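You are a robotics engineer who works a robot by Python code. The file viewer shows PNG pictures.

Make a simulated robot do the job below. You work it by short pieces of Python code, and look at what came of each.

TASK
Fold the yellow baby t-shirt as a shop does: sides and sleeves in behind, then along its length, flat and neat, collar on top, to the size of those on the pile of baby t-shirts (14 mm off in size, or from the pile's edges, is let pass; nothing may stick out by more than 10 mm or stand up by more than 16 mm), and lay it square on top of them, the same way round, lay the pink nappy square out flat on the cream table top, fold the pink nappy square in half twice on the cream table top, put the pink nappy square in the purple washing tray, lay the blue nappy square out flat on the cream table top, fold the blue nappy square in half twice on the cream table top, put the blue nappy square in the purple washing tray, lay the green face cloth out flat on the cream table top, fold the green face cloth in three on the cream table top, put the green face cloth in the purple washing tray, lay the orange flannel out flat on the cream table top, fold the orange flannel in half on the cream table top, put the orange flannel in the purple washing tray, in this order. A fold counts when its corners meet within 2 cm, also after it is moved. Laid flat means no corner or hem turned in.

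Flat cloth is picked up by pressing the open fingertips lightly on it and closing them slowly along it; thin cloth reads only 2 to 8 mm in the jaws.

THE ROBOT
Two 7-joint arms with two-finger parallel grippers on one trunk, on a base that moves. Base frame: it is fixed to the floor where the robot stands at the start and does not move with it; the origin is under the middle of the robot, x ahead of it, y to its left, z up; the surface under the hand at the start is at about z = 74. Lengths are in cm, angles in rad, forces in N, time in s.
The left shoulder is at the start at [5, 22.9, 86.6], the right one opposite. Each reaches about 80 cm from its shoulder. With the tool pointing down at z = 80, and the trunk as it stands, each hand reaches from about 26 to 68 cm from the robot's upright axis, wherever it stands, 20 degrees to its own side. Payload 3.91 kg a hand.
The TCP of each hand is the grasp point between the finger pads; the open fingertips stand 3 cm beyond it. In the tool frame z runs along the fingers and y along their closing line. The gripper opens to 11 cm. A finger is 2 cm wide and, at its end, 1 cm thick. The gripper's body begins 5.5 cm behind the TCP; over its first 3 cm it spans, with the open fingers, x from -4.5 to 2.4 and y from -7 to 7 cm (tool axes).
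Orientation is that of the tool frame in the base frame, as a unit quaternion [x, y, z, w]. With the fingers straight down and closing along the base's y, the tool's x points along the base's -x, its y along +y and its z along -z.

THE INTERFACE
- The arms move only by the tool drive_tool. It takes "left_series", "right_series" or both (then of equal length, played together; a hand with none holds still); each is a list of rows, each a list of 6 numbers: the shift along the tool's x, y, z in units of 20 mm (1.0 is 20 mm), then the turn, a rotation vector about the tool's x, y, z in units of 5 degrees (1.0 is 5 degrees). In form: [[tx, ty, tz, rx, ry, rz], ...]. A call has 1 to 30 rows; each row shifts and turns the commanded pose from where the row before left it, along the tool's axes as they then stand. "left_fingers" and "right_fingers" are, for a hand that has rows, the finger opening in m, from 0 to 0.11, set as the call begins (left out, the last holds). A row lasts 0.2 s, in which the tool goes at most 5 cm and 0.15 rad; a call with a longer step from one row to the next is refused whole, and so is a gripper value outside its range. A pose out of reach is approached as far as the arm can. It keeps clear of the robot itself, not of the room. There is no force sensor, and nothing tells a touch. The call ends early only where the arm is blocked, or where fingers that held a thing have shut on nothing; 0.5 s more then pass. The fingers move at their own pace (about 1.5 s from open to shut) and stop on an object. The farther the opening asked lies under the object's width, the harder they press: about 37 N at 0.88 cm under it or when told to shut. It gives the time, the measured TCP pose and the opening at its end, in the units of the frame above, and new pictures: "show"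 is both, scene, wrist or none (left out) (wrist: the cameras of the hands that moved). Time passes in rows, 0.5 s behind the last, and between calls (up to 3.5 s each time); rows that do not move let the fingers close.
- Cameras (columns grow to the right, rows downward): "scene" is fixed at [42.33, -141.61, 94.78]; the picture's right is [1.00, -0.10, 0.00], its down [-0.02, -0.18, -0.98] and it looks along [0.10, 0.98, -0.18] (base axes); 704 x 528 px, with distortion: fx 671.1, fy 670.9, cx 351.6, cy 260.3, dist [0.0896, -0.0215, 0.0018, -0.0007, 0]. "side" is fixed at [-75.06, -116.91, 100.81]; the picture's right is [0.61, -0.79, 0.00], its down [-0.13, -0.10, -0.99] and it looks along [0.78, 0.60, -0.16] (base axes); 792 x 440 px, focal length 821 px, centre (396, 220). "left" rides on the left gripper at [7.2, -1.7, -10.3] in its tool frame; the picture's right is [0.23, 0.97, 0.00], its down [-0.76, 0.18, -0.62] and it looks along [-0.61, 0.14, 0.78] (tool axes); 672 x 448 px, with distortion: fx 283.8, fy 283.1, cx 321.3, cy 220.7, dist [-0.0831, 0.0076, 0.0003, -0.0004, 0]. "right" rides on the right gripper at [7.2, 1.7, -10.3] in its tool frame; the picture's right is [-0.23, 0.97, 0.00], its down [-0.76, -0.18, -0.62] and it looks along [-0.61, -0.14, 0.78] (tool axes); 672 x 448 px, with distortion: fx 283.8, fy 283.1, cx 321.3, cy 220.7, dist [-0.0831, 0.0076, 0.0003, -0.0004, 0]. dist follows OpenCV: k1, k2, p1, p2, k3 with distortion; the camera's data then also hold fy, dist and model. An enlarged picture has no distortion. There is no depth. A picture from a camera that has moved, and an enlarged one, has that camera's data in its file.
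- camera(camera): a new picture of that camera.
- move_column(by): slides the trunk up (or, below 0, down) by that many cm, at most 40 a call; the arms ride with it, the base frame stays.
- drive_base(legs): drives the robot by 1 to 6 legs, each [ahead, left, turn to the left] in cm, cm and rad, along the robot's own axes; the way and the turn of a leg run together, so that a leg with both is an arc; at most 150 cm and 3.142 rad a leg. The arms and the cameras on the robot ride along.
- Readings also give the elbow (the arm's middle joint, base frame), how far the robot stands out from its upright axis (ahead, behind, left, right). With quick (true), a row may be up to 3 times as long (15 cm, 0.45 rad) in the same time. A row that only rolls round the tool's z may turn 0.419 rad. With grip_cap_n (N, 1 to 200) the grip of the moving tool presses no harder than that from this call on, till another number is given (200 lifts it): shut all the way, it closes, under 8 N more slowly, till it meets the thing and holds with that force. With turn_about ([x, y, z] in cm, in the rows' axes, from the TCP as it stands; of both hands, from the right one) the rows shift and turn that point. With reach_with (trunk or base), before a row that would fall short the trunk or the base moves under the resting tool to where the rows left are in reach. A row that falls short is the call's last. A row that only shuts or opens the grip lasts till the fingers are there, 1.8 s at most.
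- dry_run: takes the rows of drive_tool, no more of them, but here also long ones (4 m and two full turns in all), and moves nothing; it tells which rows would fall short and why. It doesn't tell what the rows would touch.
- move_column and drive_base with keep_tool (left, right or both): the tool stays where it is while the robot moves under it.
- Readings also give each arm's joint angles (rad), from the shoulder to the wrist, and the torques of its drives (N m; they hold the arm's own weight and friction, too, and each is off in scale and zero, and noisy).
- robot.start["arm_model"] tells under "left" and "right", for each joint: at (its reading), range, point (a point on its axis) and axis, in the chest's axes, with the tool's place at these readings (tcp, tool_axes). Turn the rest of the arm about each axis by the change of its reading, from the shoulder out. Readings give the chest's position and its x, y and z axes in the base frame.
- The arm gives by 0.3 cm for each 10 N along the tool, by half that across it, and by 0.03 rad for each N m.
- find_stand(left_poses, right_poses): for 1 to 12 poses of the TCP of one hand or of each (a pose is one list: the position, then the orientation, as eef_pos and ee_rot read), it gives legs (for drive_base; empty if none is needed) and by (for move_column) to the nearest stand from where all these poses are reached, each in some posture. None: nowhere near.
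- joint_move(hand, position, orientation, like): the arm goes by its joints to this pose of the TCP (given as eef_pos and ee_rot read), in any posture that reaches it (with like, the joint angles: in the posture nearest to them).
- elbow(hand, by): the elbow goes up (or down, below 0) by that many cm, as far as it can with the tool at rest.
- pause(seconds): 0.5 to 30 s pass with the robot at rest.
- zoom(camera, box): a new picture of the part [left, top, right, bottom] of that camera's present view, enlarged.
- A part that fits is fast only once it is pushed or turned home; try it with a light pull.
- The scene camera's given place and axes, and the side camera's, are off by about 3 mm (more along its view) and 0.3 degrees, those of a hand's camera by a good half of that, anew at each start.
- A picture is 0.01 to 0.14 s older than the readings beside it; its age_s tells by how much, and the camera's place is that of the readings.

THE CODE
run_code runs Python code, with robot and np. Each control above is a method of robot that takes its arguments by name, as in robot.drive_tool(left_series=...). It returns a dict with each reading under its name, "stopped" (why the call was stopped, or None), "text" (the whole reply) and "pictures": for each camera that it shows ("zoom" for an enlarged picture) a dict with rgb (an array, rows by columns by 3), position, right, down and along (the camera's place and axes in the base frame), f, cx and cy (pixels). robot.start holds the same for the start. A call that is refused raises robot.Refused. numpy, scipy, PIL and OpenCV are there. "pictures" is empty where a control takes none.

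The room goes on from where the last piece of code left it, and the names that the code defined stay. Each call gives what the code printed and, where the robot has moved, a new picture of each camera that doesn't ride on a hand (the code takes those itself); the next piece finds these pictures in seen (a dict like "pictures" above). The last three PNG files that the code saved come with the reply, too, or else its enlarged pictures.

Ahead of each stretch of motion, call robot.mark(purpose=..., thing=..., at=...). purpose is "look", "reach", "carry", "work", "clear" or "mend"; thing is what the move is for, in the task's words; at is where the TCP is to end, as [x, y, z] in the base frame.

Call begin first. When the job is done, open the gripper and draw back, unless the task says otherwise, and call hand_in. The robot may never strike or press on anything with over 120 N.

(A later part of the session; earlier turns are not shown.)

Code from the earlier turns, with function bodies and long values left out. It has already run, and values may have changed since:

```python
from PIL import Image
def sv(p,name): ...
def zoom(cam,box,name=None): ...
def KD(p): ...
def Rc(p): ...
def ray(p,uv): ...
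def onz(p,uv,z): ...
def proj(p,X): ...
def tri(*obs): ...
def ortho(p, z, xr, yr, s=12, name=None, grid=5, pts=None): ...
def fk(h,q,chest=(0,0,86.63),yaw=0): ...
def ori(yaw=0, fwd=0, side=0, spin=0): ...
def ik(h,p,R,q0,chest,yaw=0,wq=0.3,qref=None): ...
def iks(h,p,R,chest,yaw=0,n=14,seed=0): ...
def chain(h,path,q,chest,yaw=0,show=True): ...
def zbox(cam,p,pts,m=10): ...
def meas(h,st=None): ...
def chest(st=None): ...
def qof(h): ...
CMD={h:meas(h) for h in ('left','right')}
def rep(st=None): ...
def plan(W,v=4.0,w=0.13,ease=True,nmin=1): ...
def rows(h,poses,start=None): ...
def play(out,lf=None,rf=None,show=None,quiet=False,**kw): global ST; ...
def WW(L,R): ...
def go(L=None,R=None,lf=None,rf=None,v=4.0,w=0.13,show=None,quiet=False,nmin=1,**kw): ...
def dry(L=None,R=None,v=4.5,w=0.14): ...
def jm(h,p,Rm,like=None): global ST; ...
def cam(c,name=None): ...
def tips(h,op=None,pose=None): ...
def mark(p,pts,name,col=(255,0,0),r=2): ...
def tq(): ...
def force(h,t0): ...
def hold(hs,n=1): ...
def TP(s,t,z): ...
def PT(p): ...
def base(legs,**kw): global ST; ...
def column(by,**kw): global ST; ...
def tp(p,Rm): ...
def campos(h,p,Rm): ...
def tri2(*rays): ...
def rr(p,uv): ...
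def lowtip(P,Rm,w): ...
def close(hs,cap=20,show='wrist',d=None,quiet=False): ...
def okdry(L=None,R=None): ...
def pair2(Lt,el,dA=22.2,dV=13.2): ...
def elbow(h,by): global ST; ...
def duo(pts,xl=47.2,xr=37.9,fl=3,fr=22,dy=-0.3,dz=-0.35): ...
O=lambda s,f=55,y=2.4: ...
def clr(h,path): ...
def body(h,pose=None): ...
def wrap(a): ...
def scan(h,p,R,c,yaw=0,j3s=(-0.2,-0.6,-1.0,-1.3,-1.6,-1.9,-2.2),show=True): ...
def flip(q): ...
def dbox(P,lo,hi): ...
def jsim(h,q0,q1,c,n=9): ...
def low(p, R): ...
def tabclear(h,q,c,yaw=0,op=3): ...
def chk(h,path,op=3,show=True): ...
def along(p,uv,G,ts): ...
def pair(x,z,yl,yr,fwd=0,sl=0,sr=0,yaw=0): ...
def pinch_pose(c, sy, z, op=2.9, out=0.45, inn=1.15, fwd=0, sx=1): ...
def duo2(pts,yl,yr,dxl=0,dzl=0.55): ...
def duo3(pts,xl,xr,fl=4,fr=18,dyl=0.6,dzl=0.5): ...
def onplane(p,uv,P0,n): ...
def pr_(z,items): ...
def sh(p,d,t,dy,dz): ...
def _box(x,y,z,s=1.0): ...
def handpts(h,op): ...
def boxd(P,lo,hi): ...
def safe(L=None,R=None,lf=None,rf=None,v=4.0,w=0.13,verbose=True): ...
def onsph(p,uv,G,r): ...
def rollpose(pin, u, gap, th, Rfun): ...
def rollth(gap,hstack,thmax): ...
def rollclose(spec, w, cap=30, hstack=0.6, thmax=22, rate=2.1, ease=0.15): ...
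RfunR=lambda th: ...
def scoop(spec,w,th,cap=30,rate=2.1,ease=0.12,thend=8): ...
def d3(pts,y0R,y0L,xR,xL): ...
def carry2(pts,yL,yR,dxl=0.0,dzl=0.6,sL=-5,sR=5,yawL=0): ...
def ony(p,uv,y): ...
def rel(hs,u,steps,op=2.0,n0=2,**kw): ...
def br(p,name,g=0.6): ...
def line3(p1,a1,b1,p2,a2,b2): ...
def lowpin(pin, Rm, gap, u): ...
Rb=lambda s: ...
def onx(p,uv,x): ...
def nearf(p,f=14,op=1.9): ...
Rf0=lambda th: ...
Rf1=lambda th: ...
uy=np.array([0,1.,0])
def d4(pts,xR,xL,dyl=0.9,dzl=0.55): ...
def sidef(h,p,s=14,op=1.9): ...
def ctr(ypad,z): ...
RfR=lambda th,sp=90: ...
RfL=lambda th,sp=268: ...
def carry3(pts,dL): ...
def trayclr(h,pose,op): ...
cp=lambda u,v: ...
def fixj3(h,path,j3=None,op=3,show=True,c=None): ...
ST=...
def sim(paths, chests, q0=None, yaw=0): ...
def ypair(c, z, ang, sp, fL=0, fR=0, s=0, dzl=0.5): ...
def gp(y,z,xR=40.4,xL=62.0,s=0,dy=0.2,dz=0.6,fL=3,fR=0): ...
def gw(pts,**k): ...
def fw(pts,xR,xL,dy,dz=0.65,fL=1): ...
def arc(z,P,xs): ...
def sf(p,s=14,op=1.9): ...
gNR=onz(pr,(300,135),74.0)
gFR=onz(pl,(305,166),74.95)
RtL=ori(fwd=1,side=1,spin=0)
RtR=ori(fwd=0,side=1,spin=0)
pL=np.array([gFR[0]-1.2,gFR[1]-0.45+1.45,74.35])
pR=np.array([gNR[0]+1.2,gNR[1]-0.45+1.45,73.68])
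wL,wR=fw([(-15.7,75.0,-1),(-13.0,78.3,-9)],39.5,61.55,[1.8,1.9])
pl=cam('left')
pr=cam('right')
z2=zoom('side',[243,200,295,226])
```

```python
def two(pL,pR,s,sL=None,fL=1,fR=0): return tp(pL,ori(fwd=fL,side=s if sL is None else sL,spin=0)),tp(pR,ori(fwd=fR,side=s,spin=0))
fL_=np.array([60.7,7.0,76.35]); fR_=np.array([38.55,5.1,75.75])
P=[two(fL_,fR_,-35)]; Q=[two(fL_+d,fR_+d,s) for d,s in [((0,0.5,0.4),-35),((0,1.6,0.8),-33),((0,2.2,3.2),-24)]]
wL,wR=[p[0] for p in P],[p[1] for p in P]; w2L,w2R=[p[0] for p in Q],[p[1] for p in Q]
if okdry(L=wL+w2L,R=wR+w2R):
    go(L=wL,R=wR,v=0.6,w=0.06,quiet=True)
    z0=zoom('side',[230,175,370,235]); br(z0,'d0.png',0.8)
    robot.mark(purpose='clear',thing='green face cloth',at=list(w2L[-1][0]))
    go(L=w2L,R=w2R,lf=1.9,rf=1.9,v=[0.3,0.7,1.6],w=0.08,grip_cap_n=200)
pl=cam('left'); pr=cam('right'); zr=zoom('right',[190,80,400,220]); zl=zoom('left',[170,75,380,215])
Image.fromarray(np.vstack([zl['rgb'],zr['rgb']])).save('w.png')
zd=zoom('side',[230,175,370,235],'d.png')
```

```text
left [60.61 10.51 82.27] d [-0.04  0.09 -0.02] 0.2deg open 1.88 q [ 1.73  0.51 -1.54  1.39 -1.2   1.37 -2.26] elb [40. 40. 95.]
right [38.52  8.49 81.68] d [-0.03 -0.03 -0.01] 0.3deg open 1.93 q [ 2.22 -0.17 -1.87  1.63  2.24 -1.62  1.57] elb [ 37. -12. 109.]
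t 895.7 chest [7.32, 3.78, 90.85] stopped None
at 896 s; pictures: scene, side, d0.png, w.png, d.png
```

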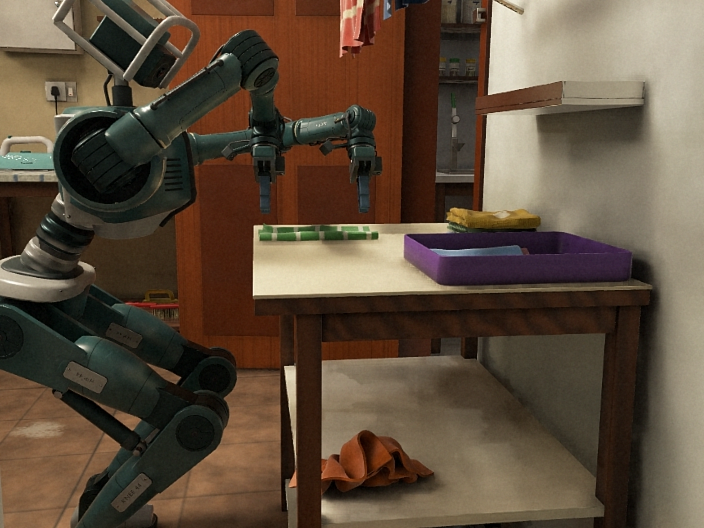

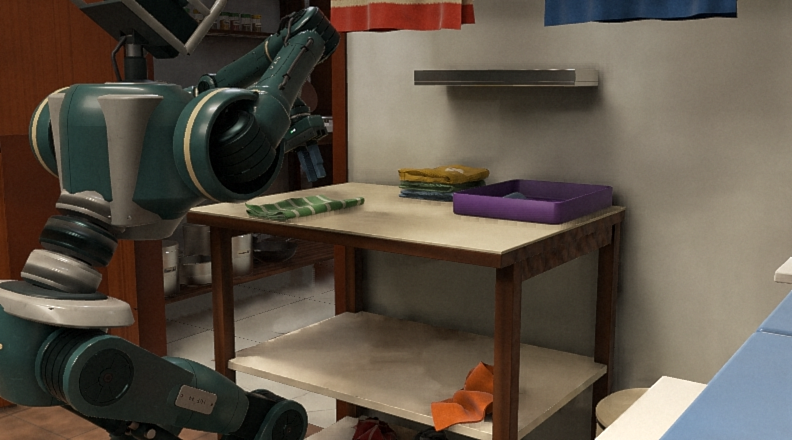

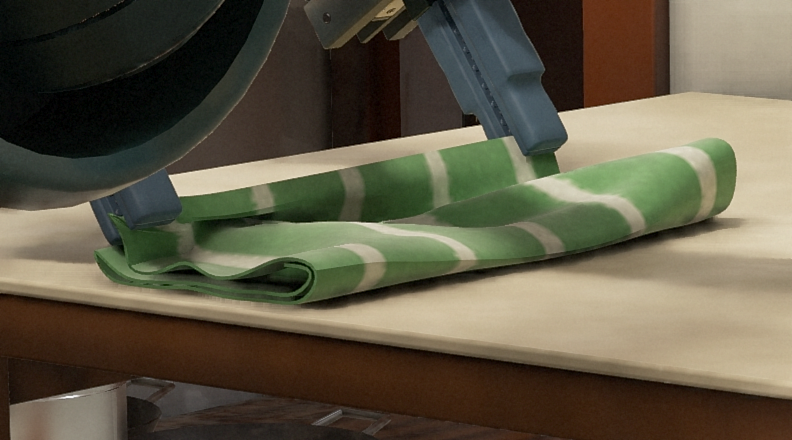

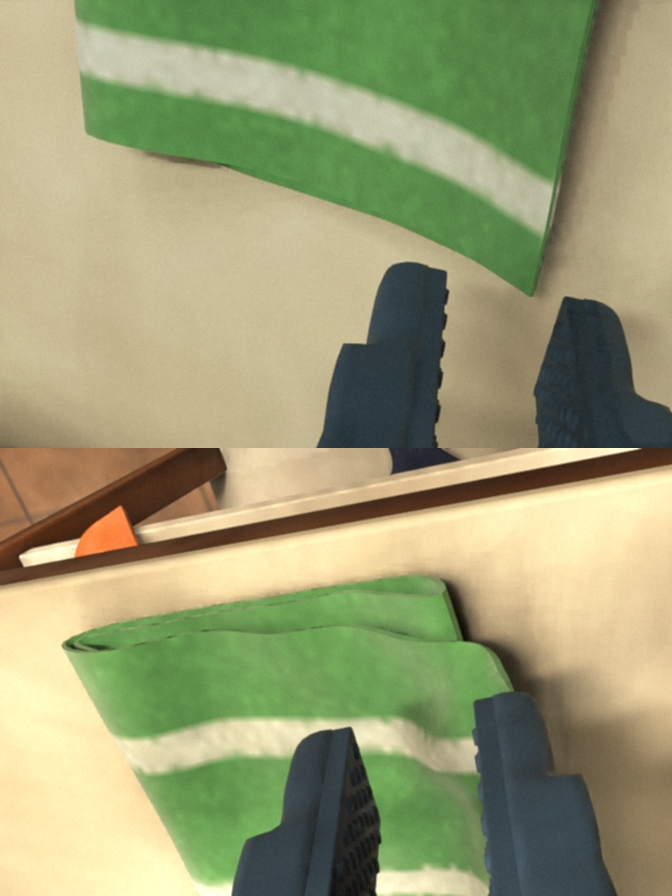

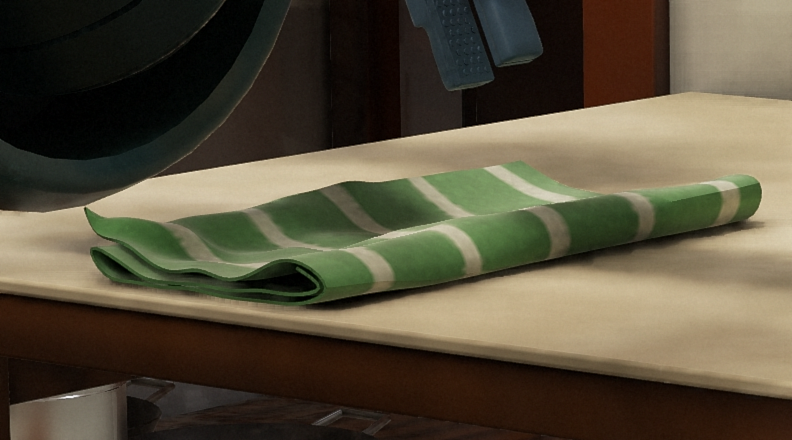

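```python
z2=zoom('side',[240,200,292,226]); br(z2,'a.png',0.75)
z3=zoom('scene',[252,215,322,250],'s.png')
z4=zoom('side',[310,188,370,218]); br(z4,'b.png',0.75)
print('top corner',tri((zd,(85,207)),(zr,(485,198))),'apex1',tri((zd,(91,253)),(zr,(440,133))),'apex2',tri((zd,(325,287)),(zr,(63,197))))
print('far corner',tri((zd,(522,162)),(zl,(533,295))),onz(zl,(533,295),76.2).round(2),'apex2',onz(zl,(86,132),75.6).round(2))
```

```text
top corner (array([37.57,  7.83, 76.98]), [0.05, 0.05]) apex1 (array([36.79,  6.59, 75.58]), [0.05, 0.05]) apex2 (array([37.64, -4.27, 75.36]), [0.11, 0.11])
far corner (array([61.83,  8.98, 75.88]), [0.18, 0.18]) [61.5   9.19 76.2 ] apex2 [62.54 -3.13 75.6 ]
at 896 s; pictures: a.png, s.png, b.png
```

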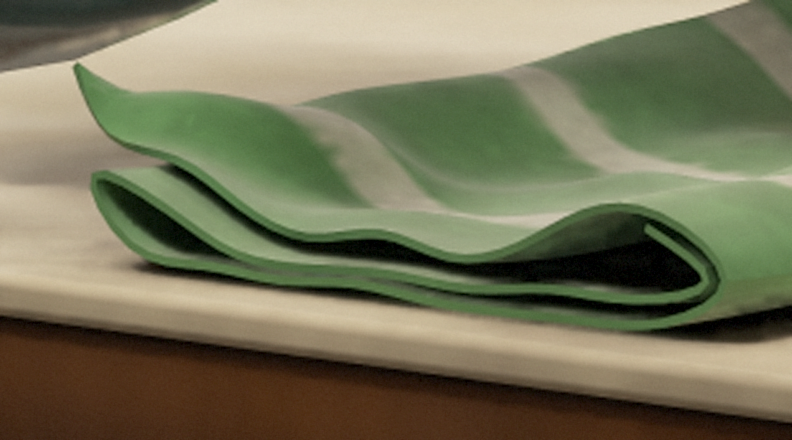

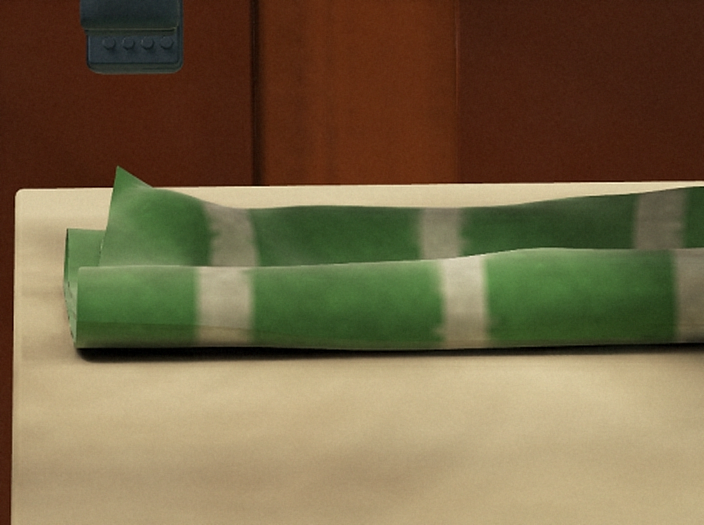

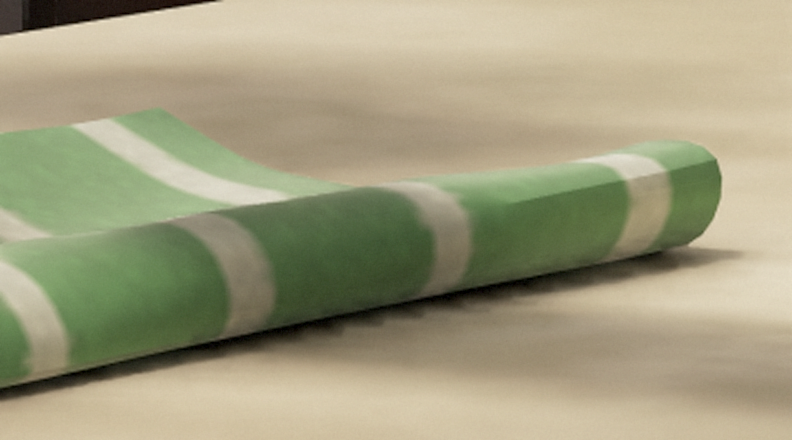

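```python
P=[(77,65),(100,115),(125,142),(170,158),(230,205),(280,235),(330,237),(375,230),(420,250),(460,261),(510,250),(570,218),(620,205),(670,220),(705,255),(720,283),(700,308),(660,325),(600,327),(450,308),(340,285),(240,276),(150,262),(110,228),(93,180),(105,172),(150,205),(210,250),(270,270),(350,272),(450,290),(540,288),(620,302),(680,297),(703,280),(680,250),(645,225)]
xs=np.r_[np.linspace(37.7,37.7,16),np.linspace(37.65,36.9,9),np.linspace(36.9,37.7,12)]
X=np.array([onx(z2,p,x) for p,x in zip(P,xs)]); S=np.r_[0,np.cumsum(np.linalg.norm(np.diff(X,axis=0),axis=1))]
at=lambda s: np.array([np.interp(s,S,X[:,k]) for k in range(3)])
print('L',S[-1],'apex2',S[15],'apex1',S[24])
print('top corner',X[0],'its place',at(S[-1]*2/3).round(2),np.linalg.norm(X[0]-at(S[-1]*2/3)))
print('inner corner',X[-1],'its place',at(S[-1]/3).round(2),np.linalg.norm(X[-1]-at(S[-1]/3)))
for z in (75.8,76.1,76.4): print(z,onz(zr,(480,197),z).round(2),onz(zr,(512,243),z-0.6).round(2))
print(onz(zr,(443,135),74.9).round(2))
Rg=ori(side=-42,spin=0); a=Rg[:,1]*np.sign(Rg[1,1]); print(a,Rg[:,2])
Pg=np.array([38.9,6.8,74.9]); op=1.9
wR=[tp(Pg-a*op/2-2.2*Rg[:,2],Rg),tp(Pg-a*op/2,Rg)]
clr('right',wR); print(okdry(R=wR),safe(R=wR))
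```

```text
L 37.13985735810008 apex2 13.094153582632213 apex1 24.759254219915967
top corner [37.7   7.9  76.97] its place [36.9   6.77 75.61] 1.9408633411035927
inner corner [37.7  -2.73 75.82] its place [37.7  -3.56 75.68] 0.8391202191281821
75.8 [38.05  7.21 75.8 ] [39.35  7.43 75.2 ]
76.1 [37.91  7.36 76.1 ] [39.19  7.56 75.5 ]
76.4 [37.77  7.5  76.4 ] [39.04  7.69 75.8 ]
[37.13  6.26 74.9 ]
[ 0.          0.74314483 -0.66913061] [ 0.         -0.66913061 -0.74314483]
[ 2.08 -0.38 -1.92  1.4   2.18 -1.91  1.57] elb [ 37.  -6. 104.] wrist [38.9 22.3 93.5] cam [31.7 17.7 85.9]
[ 2.06 -0.35 -1.94  1.47  2.15 -1.87  1.59] elb [ 38.  -7. 104.] wrist [38.9 20.8 91.9] cam [31.7 16.3 84.3]
hand-hand [8.2 8.1 8.1 8.1] {}
True (np.float64(8.054112505020678), np.float64(15.380837100646469))
at 896 s; pictures: scene, side
```

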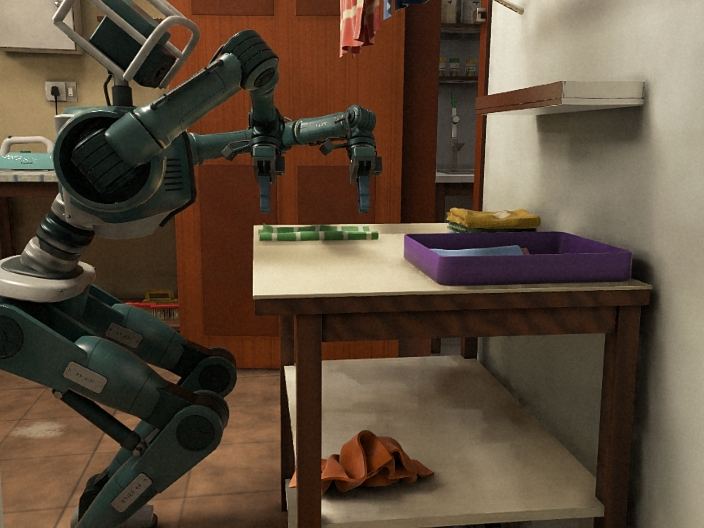

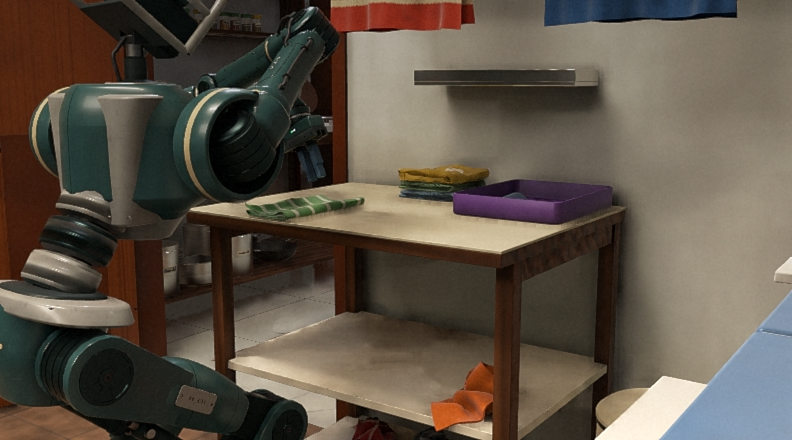

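```python
robot.mark(purpose='mend',thing='green face cloth',at=[38.9,8.4,77.5])
Pg=np.array([38.9,7.05,74.72])
wR=[tp(Pg-a*op/2-2.3*Rg[:,2],Rg),tp(Pg-a*op/2,Rg)]
if okdry(R=wR):
    go(R=wR,v=[1.2,0.8],w=0.1)
    zr0=zoom('right',[250,100,400,200],'r.png'); z2=zoom('side',[236,196,292,226]); br(z2,'a.png',0.75)
```

```text
left [60.62 10.49 82.29] d [-0.03  0.07 -0.  ] 0.2deg open 1.88 q [ 1.73  0.51 -1.54  1.39 -1.2   1.37 -2.26] elb [40. 40. 96.]
right [38.89  8.22 77.55] d [-0.01 -0.13 -0.04] 0.3deg open 1.93 q [ 2.05 -0.35 -1.95  1.46  2.15 -1.86  1.6 ] elb [ 38.  -7. 104.]
t 898.2 chest [7.33, 3.77, 90.99] stopped None
at 898 s; pictures: scene, side, r.png, a.png
```

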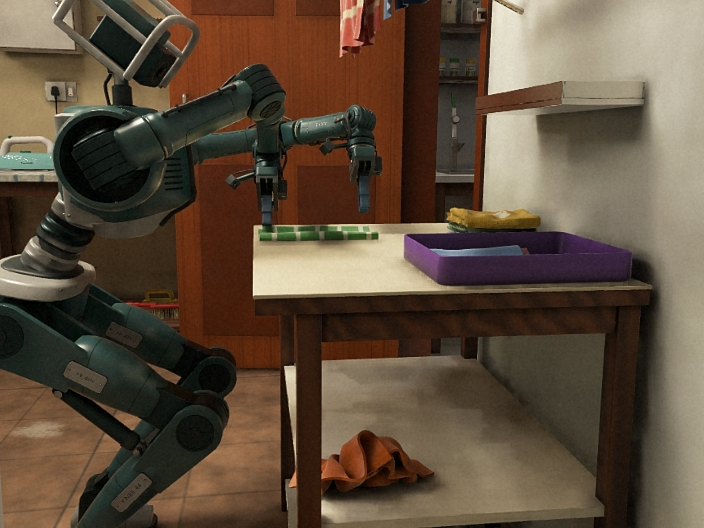

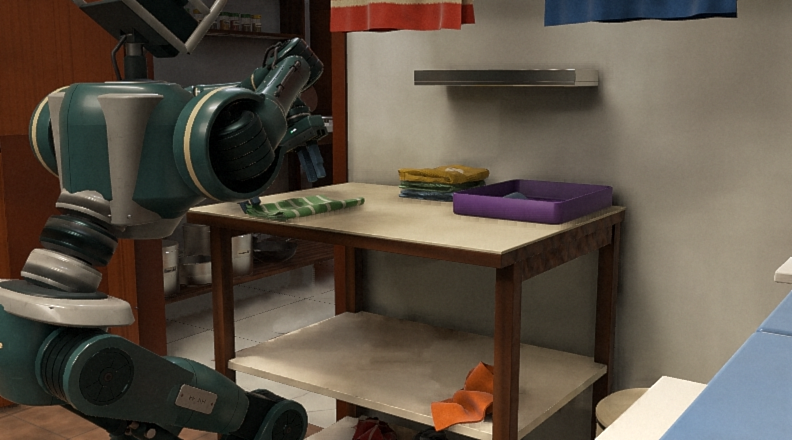

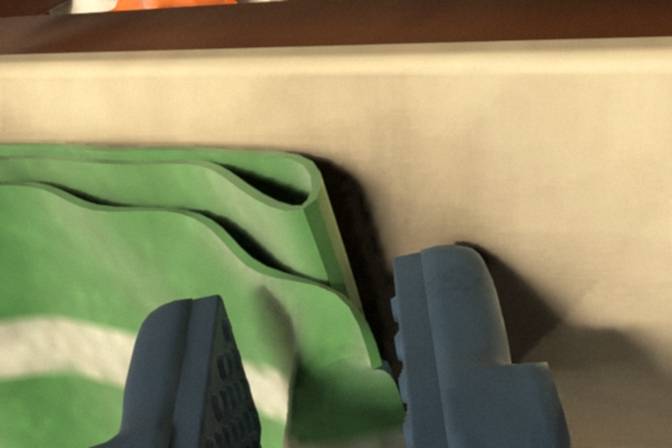

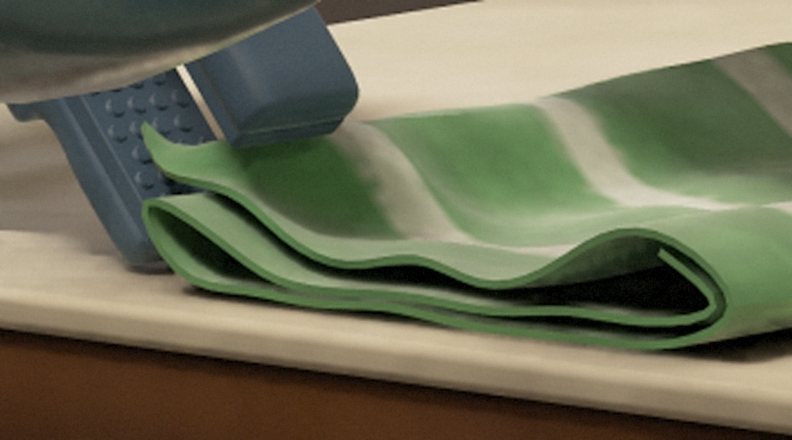

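```python
close(['right'],cap=20,d={'right':(0,0.35,-0.15)},show=None)
z0=zoom('side',[236,196,292,226]); br(z0,'a0.png',0.75)
if 0.1<ST['right_opening']<0.33:
    wR=[tp((38.8,6.0,76.6),ori(side=-42)),tp((38.5,3.6,78.0),ori(side=-42)),tp((38.2,4.2,76.6),ori(side=-44)),tp((38.15,4.55,75.9),ori(side=-46))]
    if okdry(R=wR): go(R=wR,v=[1.0,1.2,1.0,0.6],w=0.08)
z2=zoom('side',[236,196,292,226]); br(z2,'a.png',0.75); zr=zoom('right',[200,80,400,213],'r.png')
```

```text
left [60.62 10.49 82.3 ] d [-0.03  0.07  0.01] 0.2deg open 1.88 q [ 1.73  0.51 -1.54  1.39 -1.2   1.37 -2.26] elb [40. 40. 96.]
right [38.92  8.58 77.44] d [ 0.02 -0.12  0.  ] 0.2deg open 1.09 q [ 2.05 -0.36 -1.95  1.45  2.15 -1.86  1.59] elb [ 38.  -6. 103.]
t 899.2 chest [7.33, 3.77, 90.99] stopped None
at 899 s; pictures: scene, side, a0.png, a.png, r.png
```

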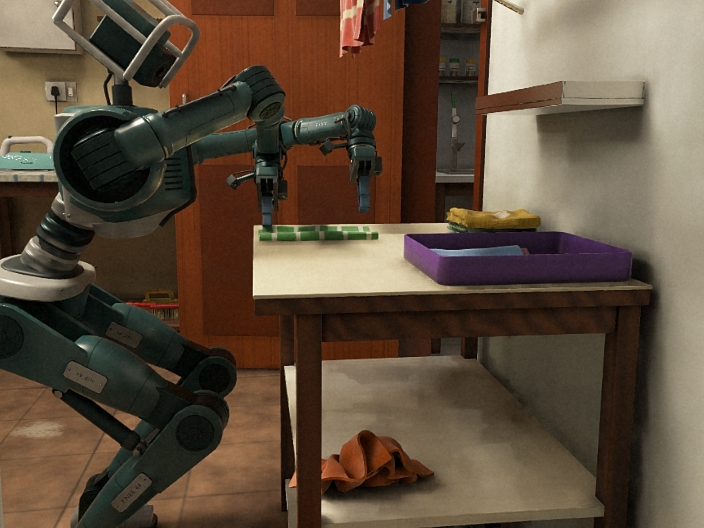

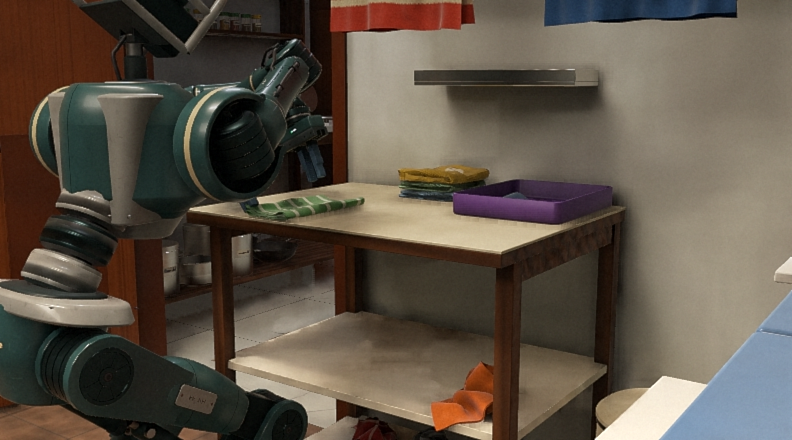

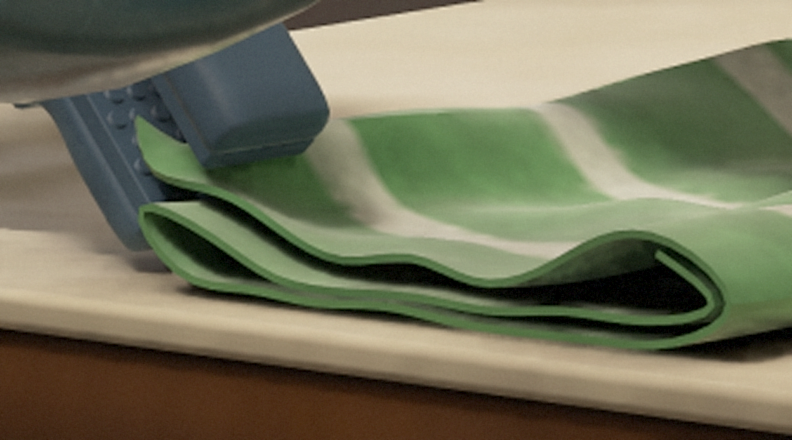

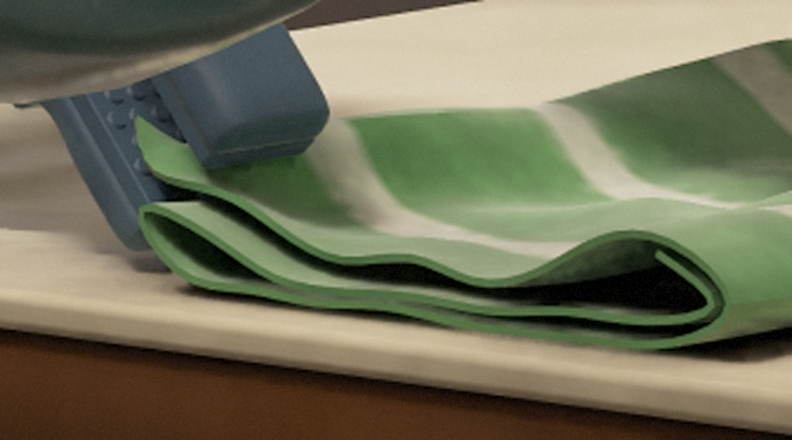

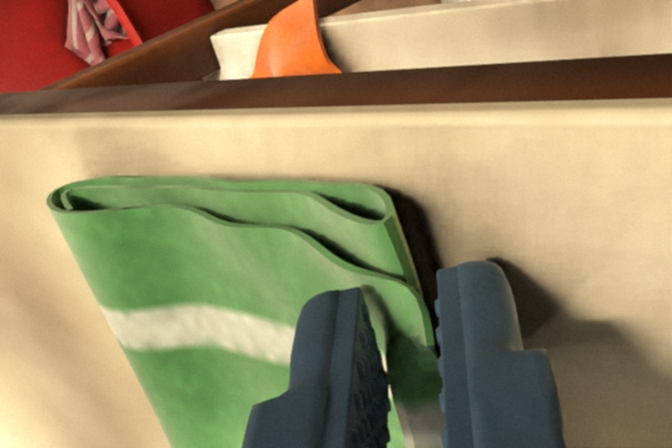

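```python
play(hold(['right'],1),rf=0,grip_cap_n=20)
z0=zoom('side',[236,196,292,226]); br(z0,'a0.png',0.75)
if 0.1<ST['right_opening']<0.33:
    wR=[tp((38.8,6.0,76.6),ori(side=-42)),tp((38.5,3.6,78.0),ori(side=-42)),tp((38.2,4.2,76.6),ori(side=-44)),tp((38.15,4.55,75.9),ori(side=-46))]
    if okdry(R=wR): go(R=wR,v=[1.0,1.2,1.0,0.6],w=0.08)
z2=zoom('side',[236,196,292,226]); br(z2,'a.png',0.75); zr=zoom('right',[200,80,400,213],'r.png')
```

```text
left [60.62 10.49 82.3 ] d [-0.03  0.07  0.01] 0.2deg open 1.88 q [ 1.73  0.51 -1.54  1.39 -1.2   1.37 -2.26] elb [40. 40. 96.]
right [38.91  8.59 77.45] d [ 0.01 -0.11  0.01] 0.2deg open 1.09 q [ 2.05 -0.36 -1.95  1.45  2.15 -1.86  1.59] elb [ 38.  -6. 103.]
t 899.5 chest [7.33, 3.77, 90.99] stopped None
at 900 s; pictures: scene, side, a0.png, a.png, r.png
```

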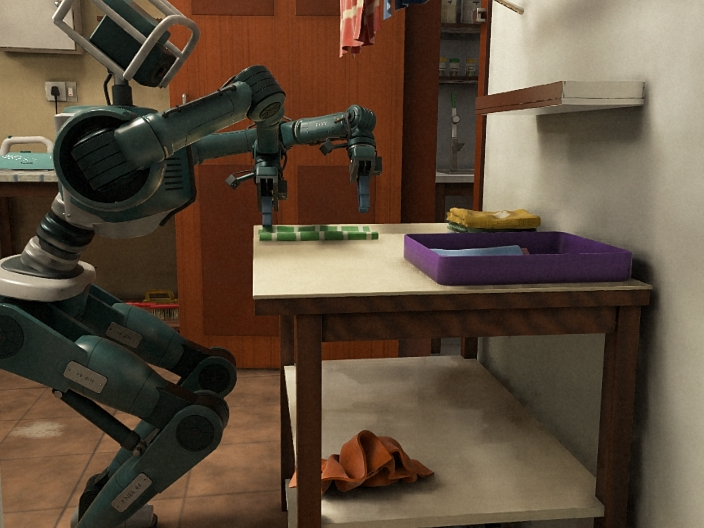

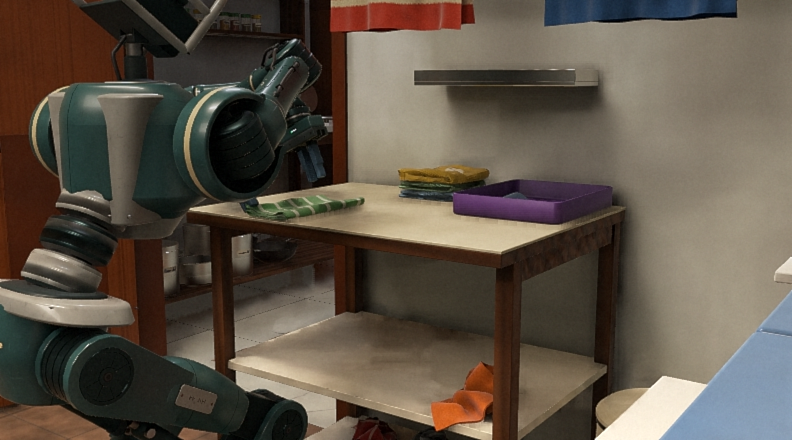

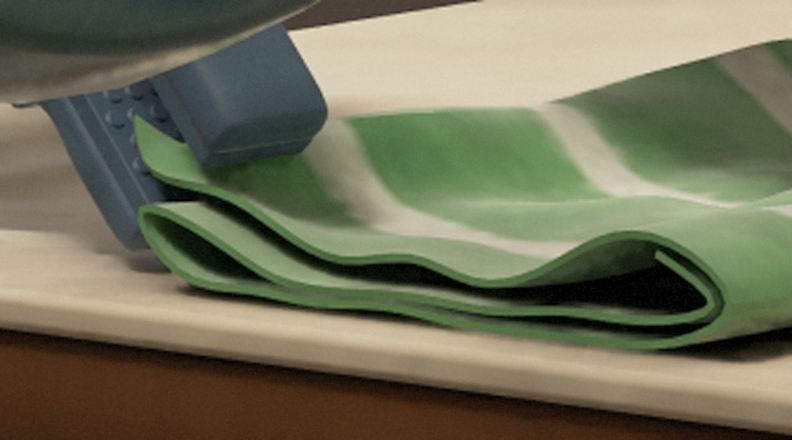

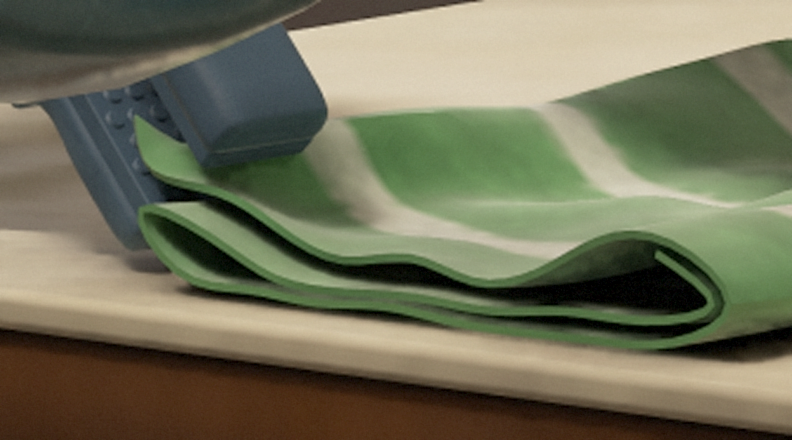

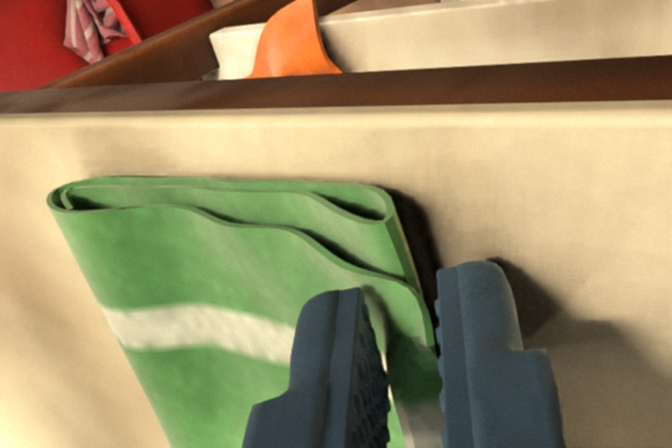

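```python
print(ST['text'][:600])
p0,R0=CMD['right']
play({'right':[(p0+[0,-0.12,0.08],R0),(p0+[0,-0.3,0.2],R0),(p0+[0,-0.3,0.2],R0)]},rf=0,grip_cap_n=200)
z2=zoom('side',[236,196,292,226]); br(z2,'a.png',0.75); zr=zoom('right',[250,110,400,210],'r.png')
```

```text
clock: 899.5
left_eef_pos: [60.62, 10.49, 82.3]
left_ee_rot: [-0.003, 0.978, -0.207, 0.008]
left_opening: 1.88
left_joint angles: [1.73, 0.51, -1.539, 1.388, -1.204, 1.368, -2.255]
left_joint torques: [19.08, 0.33, 8.42, -0.92, 0.48, -0.3, -0.09]
left_elbow: [39.99, 39.99, 95.52]
right_eef_pos: [38.91, 8.59, 77.45]
right_ee_rot: [0.0, 0.934, -0.357, 0.001]
right_opening: 1.09
right_joint angles: [2.047, -0.365, -1.948, 1.447, 2.149, -1.864, 1.59]
right_joint torques: [10.14, 4.36, 4.15, -2.37, 0.03, -0.61, 0.0]
right_elbow: [37.8, -6.4, 103.3]
right joints allow a turn about the tool's z of: [
left [60.62 10.49 82.29] d [-0.03  0.07 -0.  ] 0.2deg open 1.88 q [ 1.73  0.51 -1.54  1.39 -1.2   1.37 -2.26] elb [40. 40. 96.]
right [38.86  8.32 77.6 ] d [-0.04 -0.08 -0.04] 0.2deg open 0.9 q [ 2.05 -0.35 -1.95  1.46  2.15 -1.86  1.6 ] elb [ 38.  -7. 103.]
t 900.4 chest [7.33, 3.77, 90.99] stopped None
at 900 s; pictures: scene, side, a.png, r.png
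```

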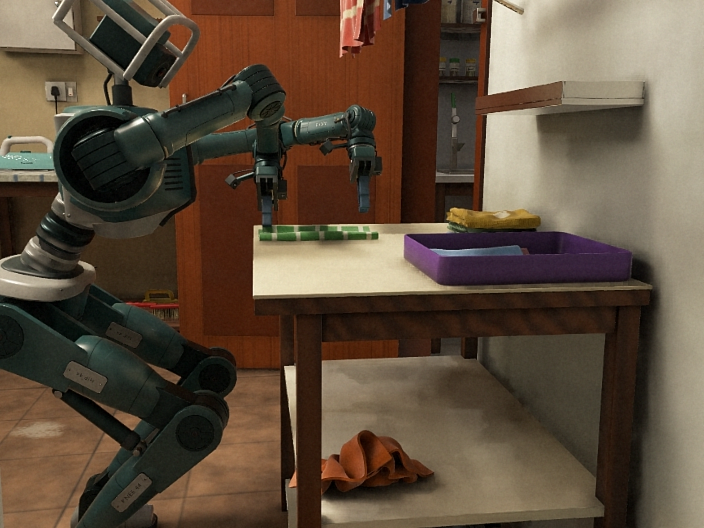

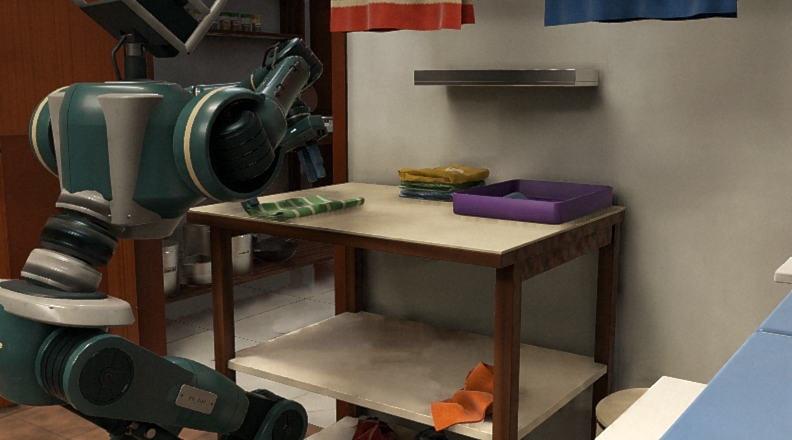

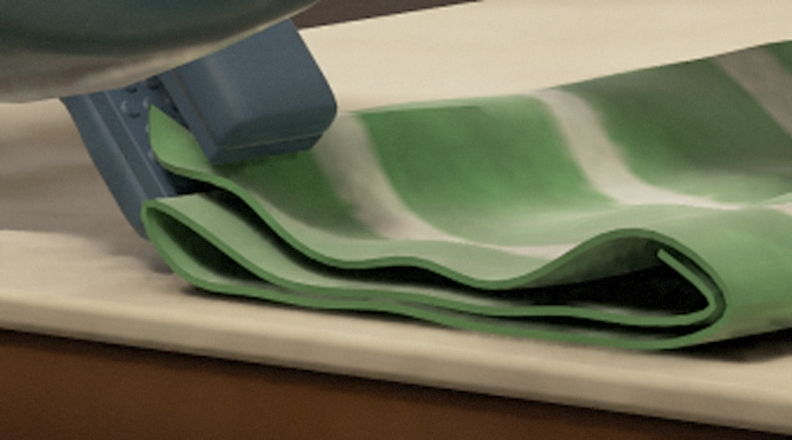

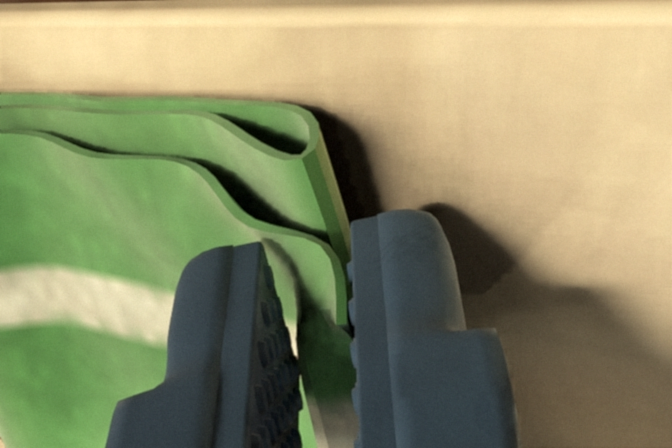

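```python
wR=[tp((38.8,5.8,76.5),ori(side=-42)),tp((38.5,3.7,77.8),ori(side=-42)),tp((38.25,4.4,76.5),ori(side=-42)),tp((38.2,4.75,75.8),ori(side=-42))]
if okdry(R=wR): go(R=wR,v=[1.0,1.2,1.0,0.6],w=0.08)
z2=zoom('side',[236,196,292,226]); br(z2,'a.png',0.75); zr=zoom('right',[200,80,400,213],'r.png')
```

```text
left [60.62 10.48 82.3 ] d [-0.03  0.06  0.01] 0.2deg open 1.88 q [ 1.73  0.51 -1.54  1.39 -1.2   1.37 -2.26] elb [40. 40. 95.]
right [38.25  6.68 77.98] d [ 0.05 -0.08 -0.05] 0.2deg open 0.9 q [ 2.09 -0.31 -1.94  1.55  2.17 -1.84  1.62] elb [ 38.  -8. 104.]
t 902.3 chest [7.31, 3.77, 90.83] stopped None
at 902 s; pictures: scene, side, a.png, r.png
```

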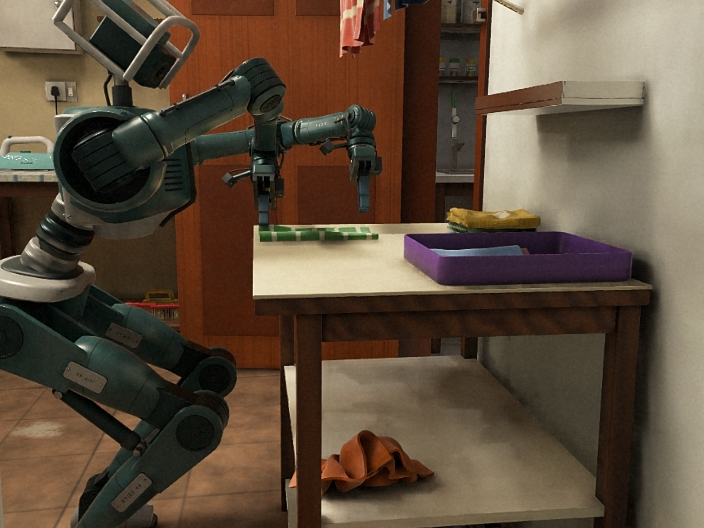

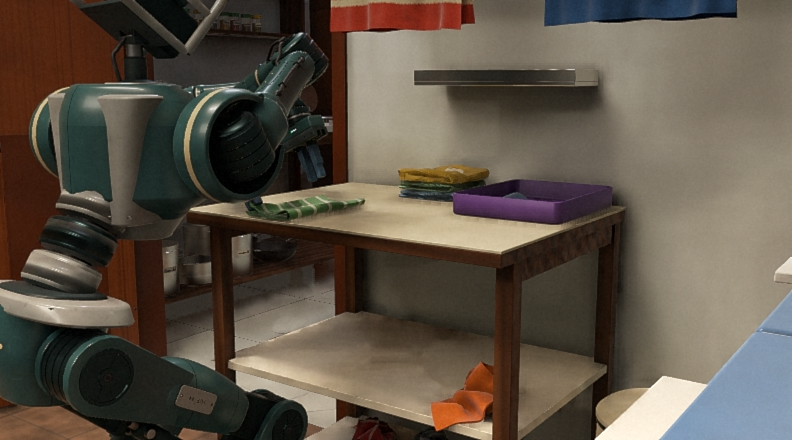

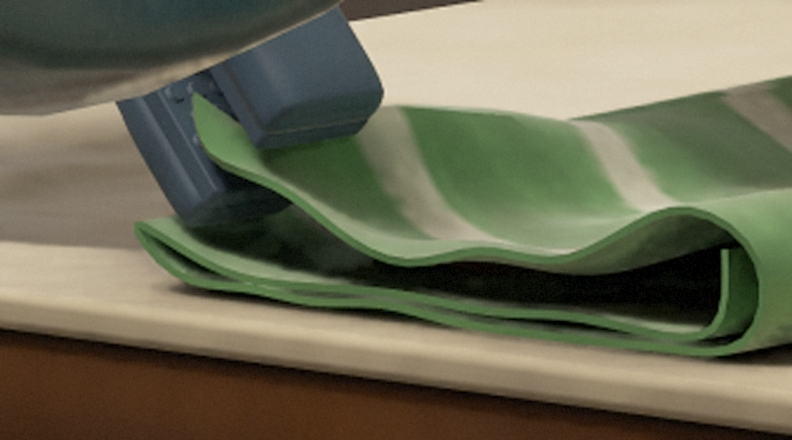

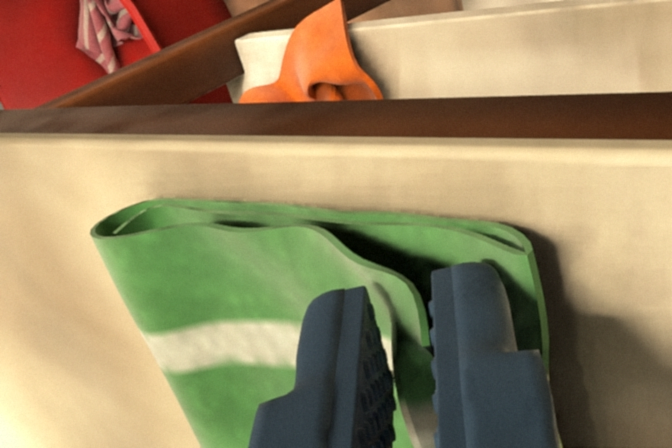

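```python
robot.mark(purpose='clear',thing='green face cloth',at=[38.6,9.5,80.5])
wR=[tp((38.15,4.95,76.1),ori(side=-42)),tp((38.15,6.4,76.35),ori(side=-40)),tp((38.4,7.6,78.0),ori(side=-33))]
if okdry(R=wR): go(R=wR,rf=1.9,v=[0.15,0.6,1.4],w=0.08,grip_cap_n=200)
z2=zoom('side',[240,200,296,228]); br(z2,'a.png',0.75); zr=zoom('right',[190,80,400,220],'r.png'); pl=cam('left'); zl=zoom('left',[170,75,380,215],'l.png')
```

```text
left [60.61 10.49 82.3 ] d [-0.04  0.07  0.01] 0.2deg open 1.88 q [ 1.73  0.51 -1.54  1.39 -1.2   1.37 -2.26] elb [40. 40. 95.]
right [38.35  9.18 80.54] d [-0.05 -0.05  0.02] 0.3deg open 1.9 q [ 2.11 -0.26 -1.84  1.52  2.17 -1.8   1.61] elb [ 38.  -9. 106.]
t 904.5 chest [7.3, 3.77, 90.83] stopped None
at 905 s; pictures: scene, side, a.png, r.png, l.png
```

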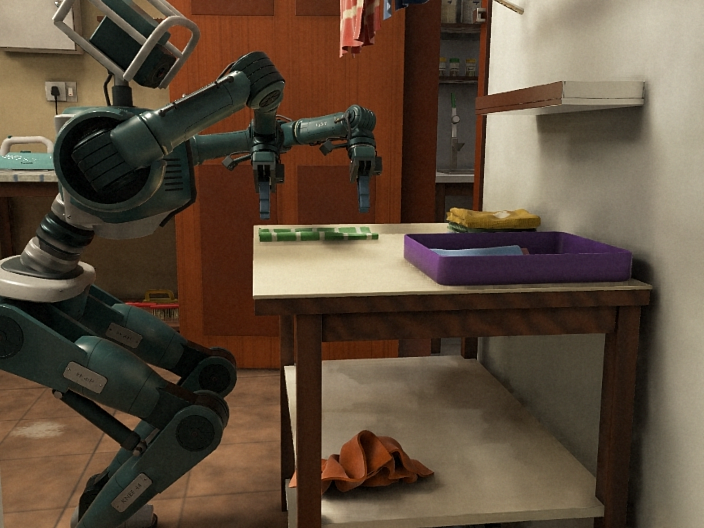

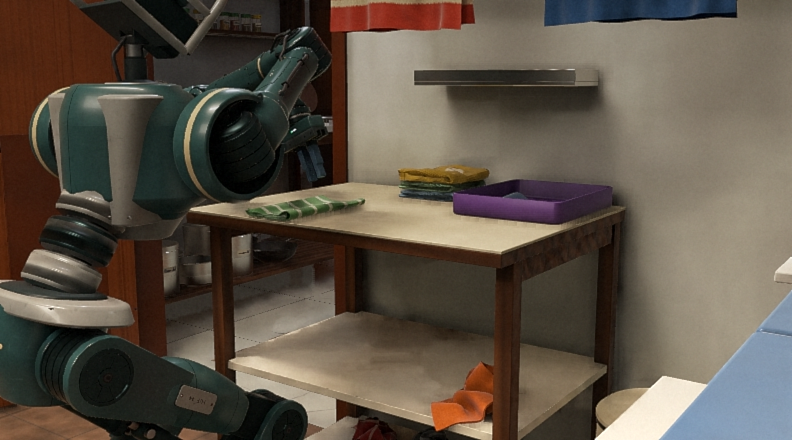

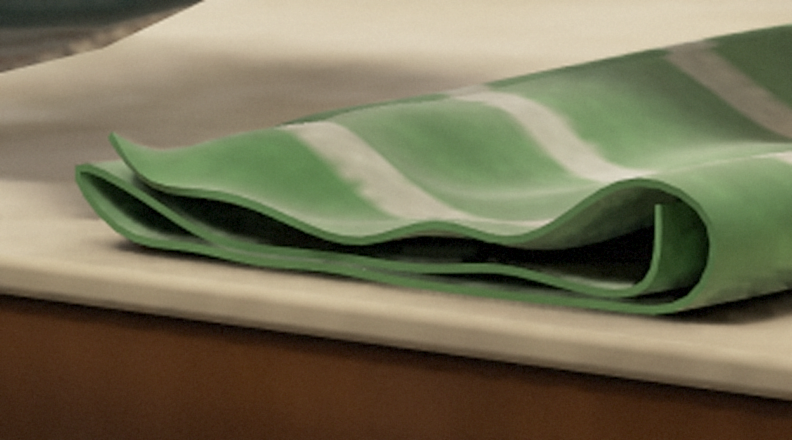

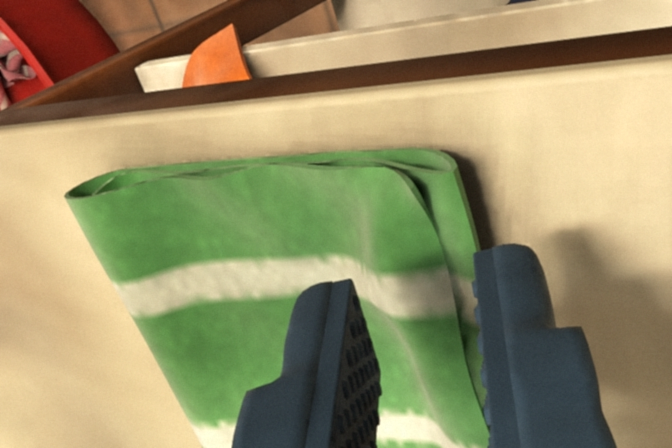

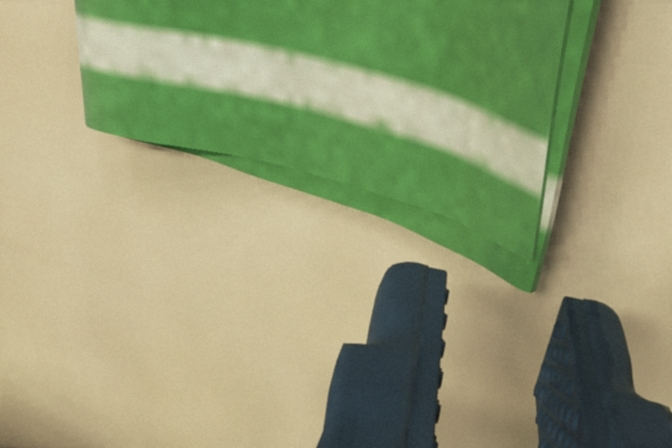

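```python
print('apex1 near',onz(zr,(455,160),74.9).round(2),onz(zr,(480,300),74.9).round(2),'top',onz(zr,(428,205),75.4).round(2),'far apex',onz(zl,(535,290),75.7).round(2),onz(zl,(598,0),75.7).round(2),'top',onz(zl,(535,258),75.9).round(2))
GfL=lambda th,f=38: ori(spin=180,fwd=f,side=-th); GfR=lambda th,f=38: ori(spin=0,fwd=f,side=-th)
pinR=np.array([40.5,3.85,73.97]); pinL=np.array([55.3,5.85,74.7])
robot.mark(purpose='reach',thing='green face cloth',at=list(lowpin(pinL,GfL(2),4,uy)[0]))
bx,by,bh=ST['robot x, y, heading']
base([[-6.0-bx,16.0-by,-bh]])
wL=[tp((51,17,80.5),ori(spin=90,fwd=19,side=-13)),lowpin(pinL+[0,0,3.3],GfL(2),4,uy)]
wR=[tp((32,11,79),ori(spin=0,fwd=24,side=-15)),lowpin(pinR+[0,0,3.3],GfR(2),4,uy)]
clr('left',wL); clr('right',wR); s=safe(L=wL,R=wR,lf=4,rf=4,v=3.0,w=0.145); print(s)
if okdry(L=wL,R=wR) and min(s)>1.2:
    go(L=wL,R=wR,lf=4,rf=4,v=3.0,w=0.145)
    pl=cam('left'); pr=cam('right'); Image.fromarray(np.vstack([pl['rgb'],pr['rgb']])).save('w.png'); zs=zoom('scene',[230,180,400,260],'s.png')
```

```text
apex1 near [37.17  6.61 74.9 ] [40.26  6.5  74.9 ] top [37.86  6.12 75.4 ] far apex [61.65  9.06 75.7 ] [56.    8.62 75.7 ] top [60.87  8.91 75.9 ]
[-5.37, 15.74, -0.004] [58.0, 30.0, 42.0, 30.0]
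left [47.86 22.54 82.29] d [0. 0. 0.] 0.0deg open 1.88 q [ 1.73  0.51 -1.54  1.39 -1.2   1.37 -2.26] elb [27. 52. 95.]
right [25.66 21.2  80.5 ] d [0. 0. 0.] 0.0deg open 1.9 q [ 2.11 -0.26 -1.84  1.52  2.17 -1.8   1.61] elb [ 25.   3. 106.]
t 906.3 chest [-5.44, 15.82, 90.85] stopped None
[ 1.85  0.35 -1.65  1.44 -1.52  1.27 -0.41] elb [28. 47. 99.] wrist [ 43.8  21.7 100.8] cam [48.3 12.9 94.9]
[ 1.77 -0.03 -1.69  1.19 -1.97  1.29  1.32] elb [30. 36. 97.] wrist [42.5  8.5 95.9] cam [53.6 10.1 93.4]
[ 2.24  0.21 -1.88  2.1   1.72 -1.47  1.71] elb [ 24. -12. 110.] wrist [23.1 16.2 98.4] cam [20.  15.  87.5]
[ 2.01  0.58 -1.87  2.19  1.17 -1.37  1.65] elb [ 24. -23. 102.] wrist [27.8  6.5 95.1] cam [27.4  7.8 83.8]
hand-hand [8.5 8.5 8.6 8.8 9.2 9.8 9.7 9.3 9.1 8.9 8.8 8.7 7.9 6.9 5.9 5.  4.2 3.6
 3.2 3.  3.  3.2 3.1] {}
(np.float64(2.972521768876584), np.float64(15.097790119429115))
left [54.25  8.05 80.9 ] d [ 0.01  0.1  -0.01] 0.4deg open 3.98 q [ 1.89 -0.06 -1.87  1.18 -1.8   1.17  1.36] elb [ 29.  35. 100.]
right [39.4   5.99 80.23] d [-0.04  0.04  0.05] 0.2deg open 4.0 q [ 2.19  0.52 -2.06  2.19  1.24 -1.22  1.72] elb [ 23. -21. 106.]
t 911.4 chest [-5.47, 15.86, 90.87] stopped None
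at 911 s; pictures: scene, side, w.png, s.png
```

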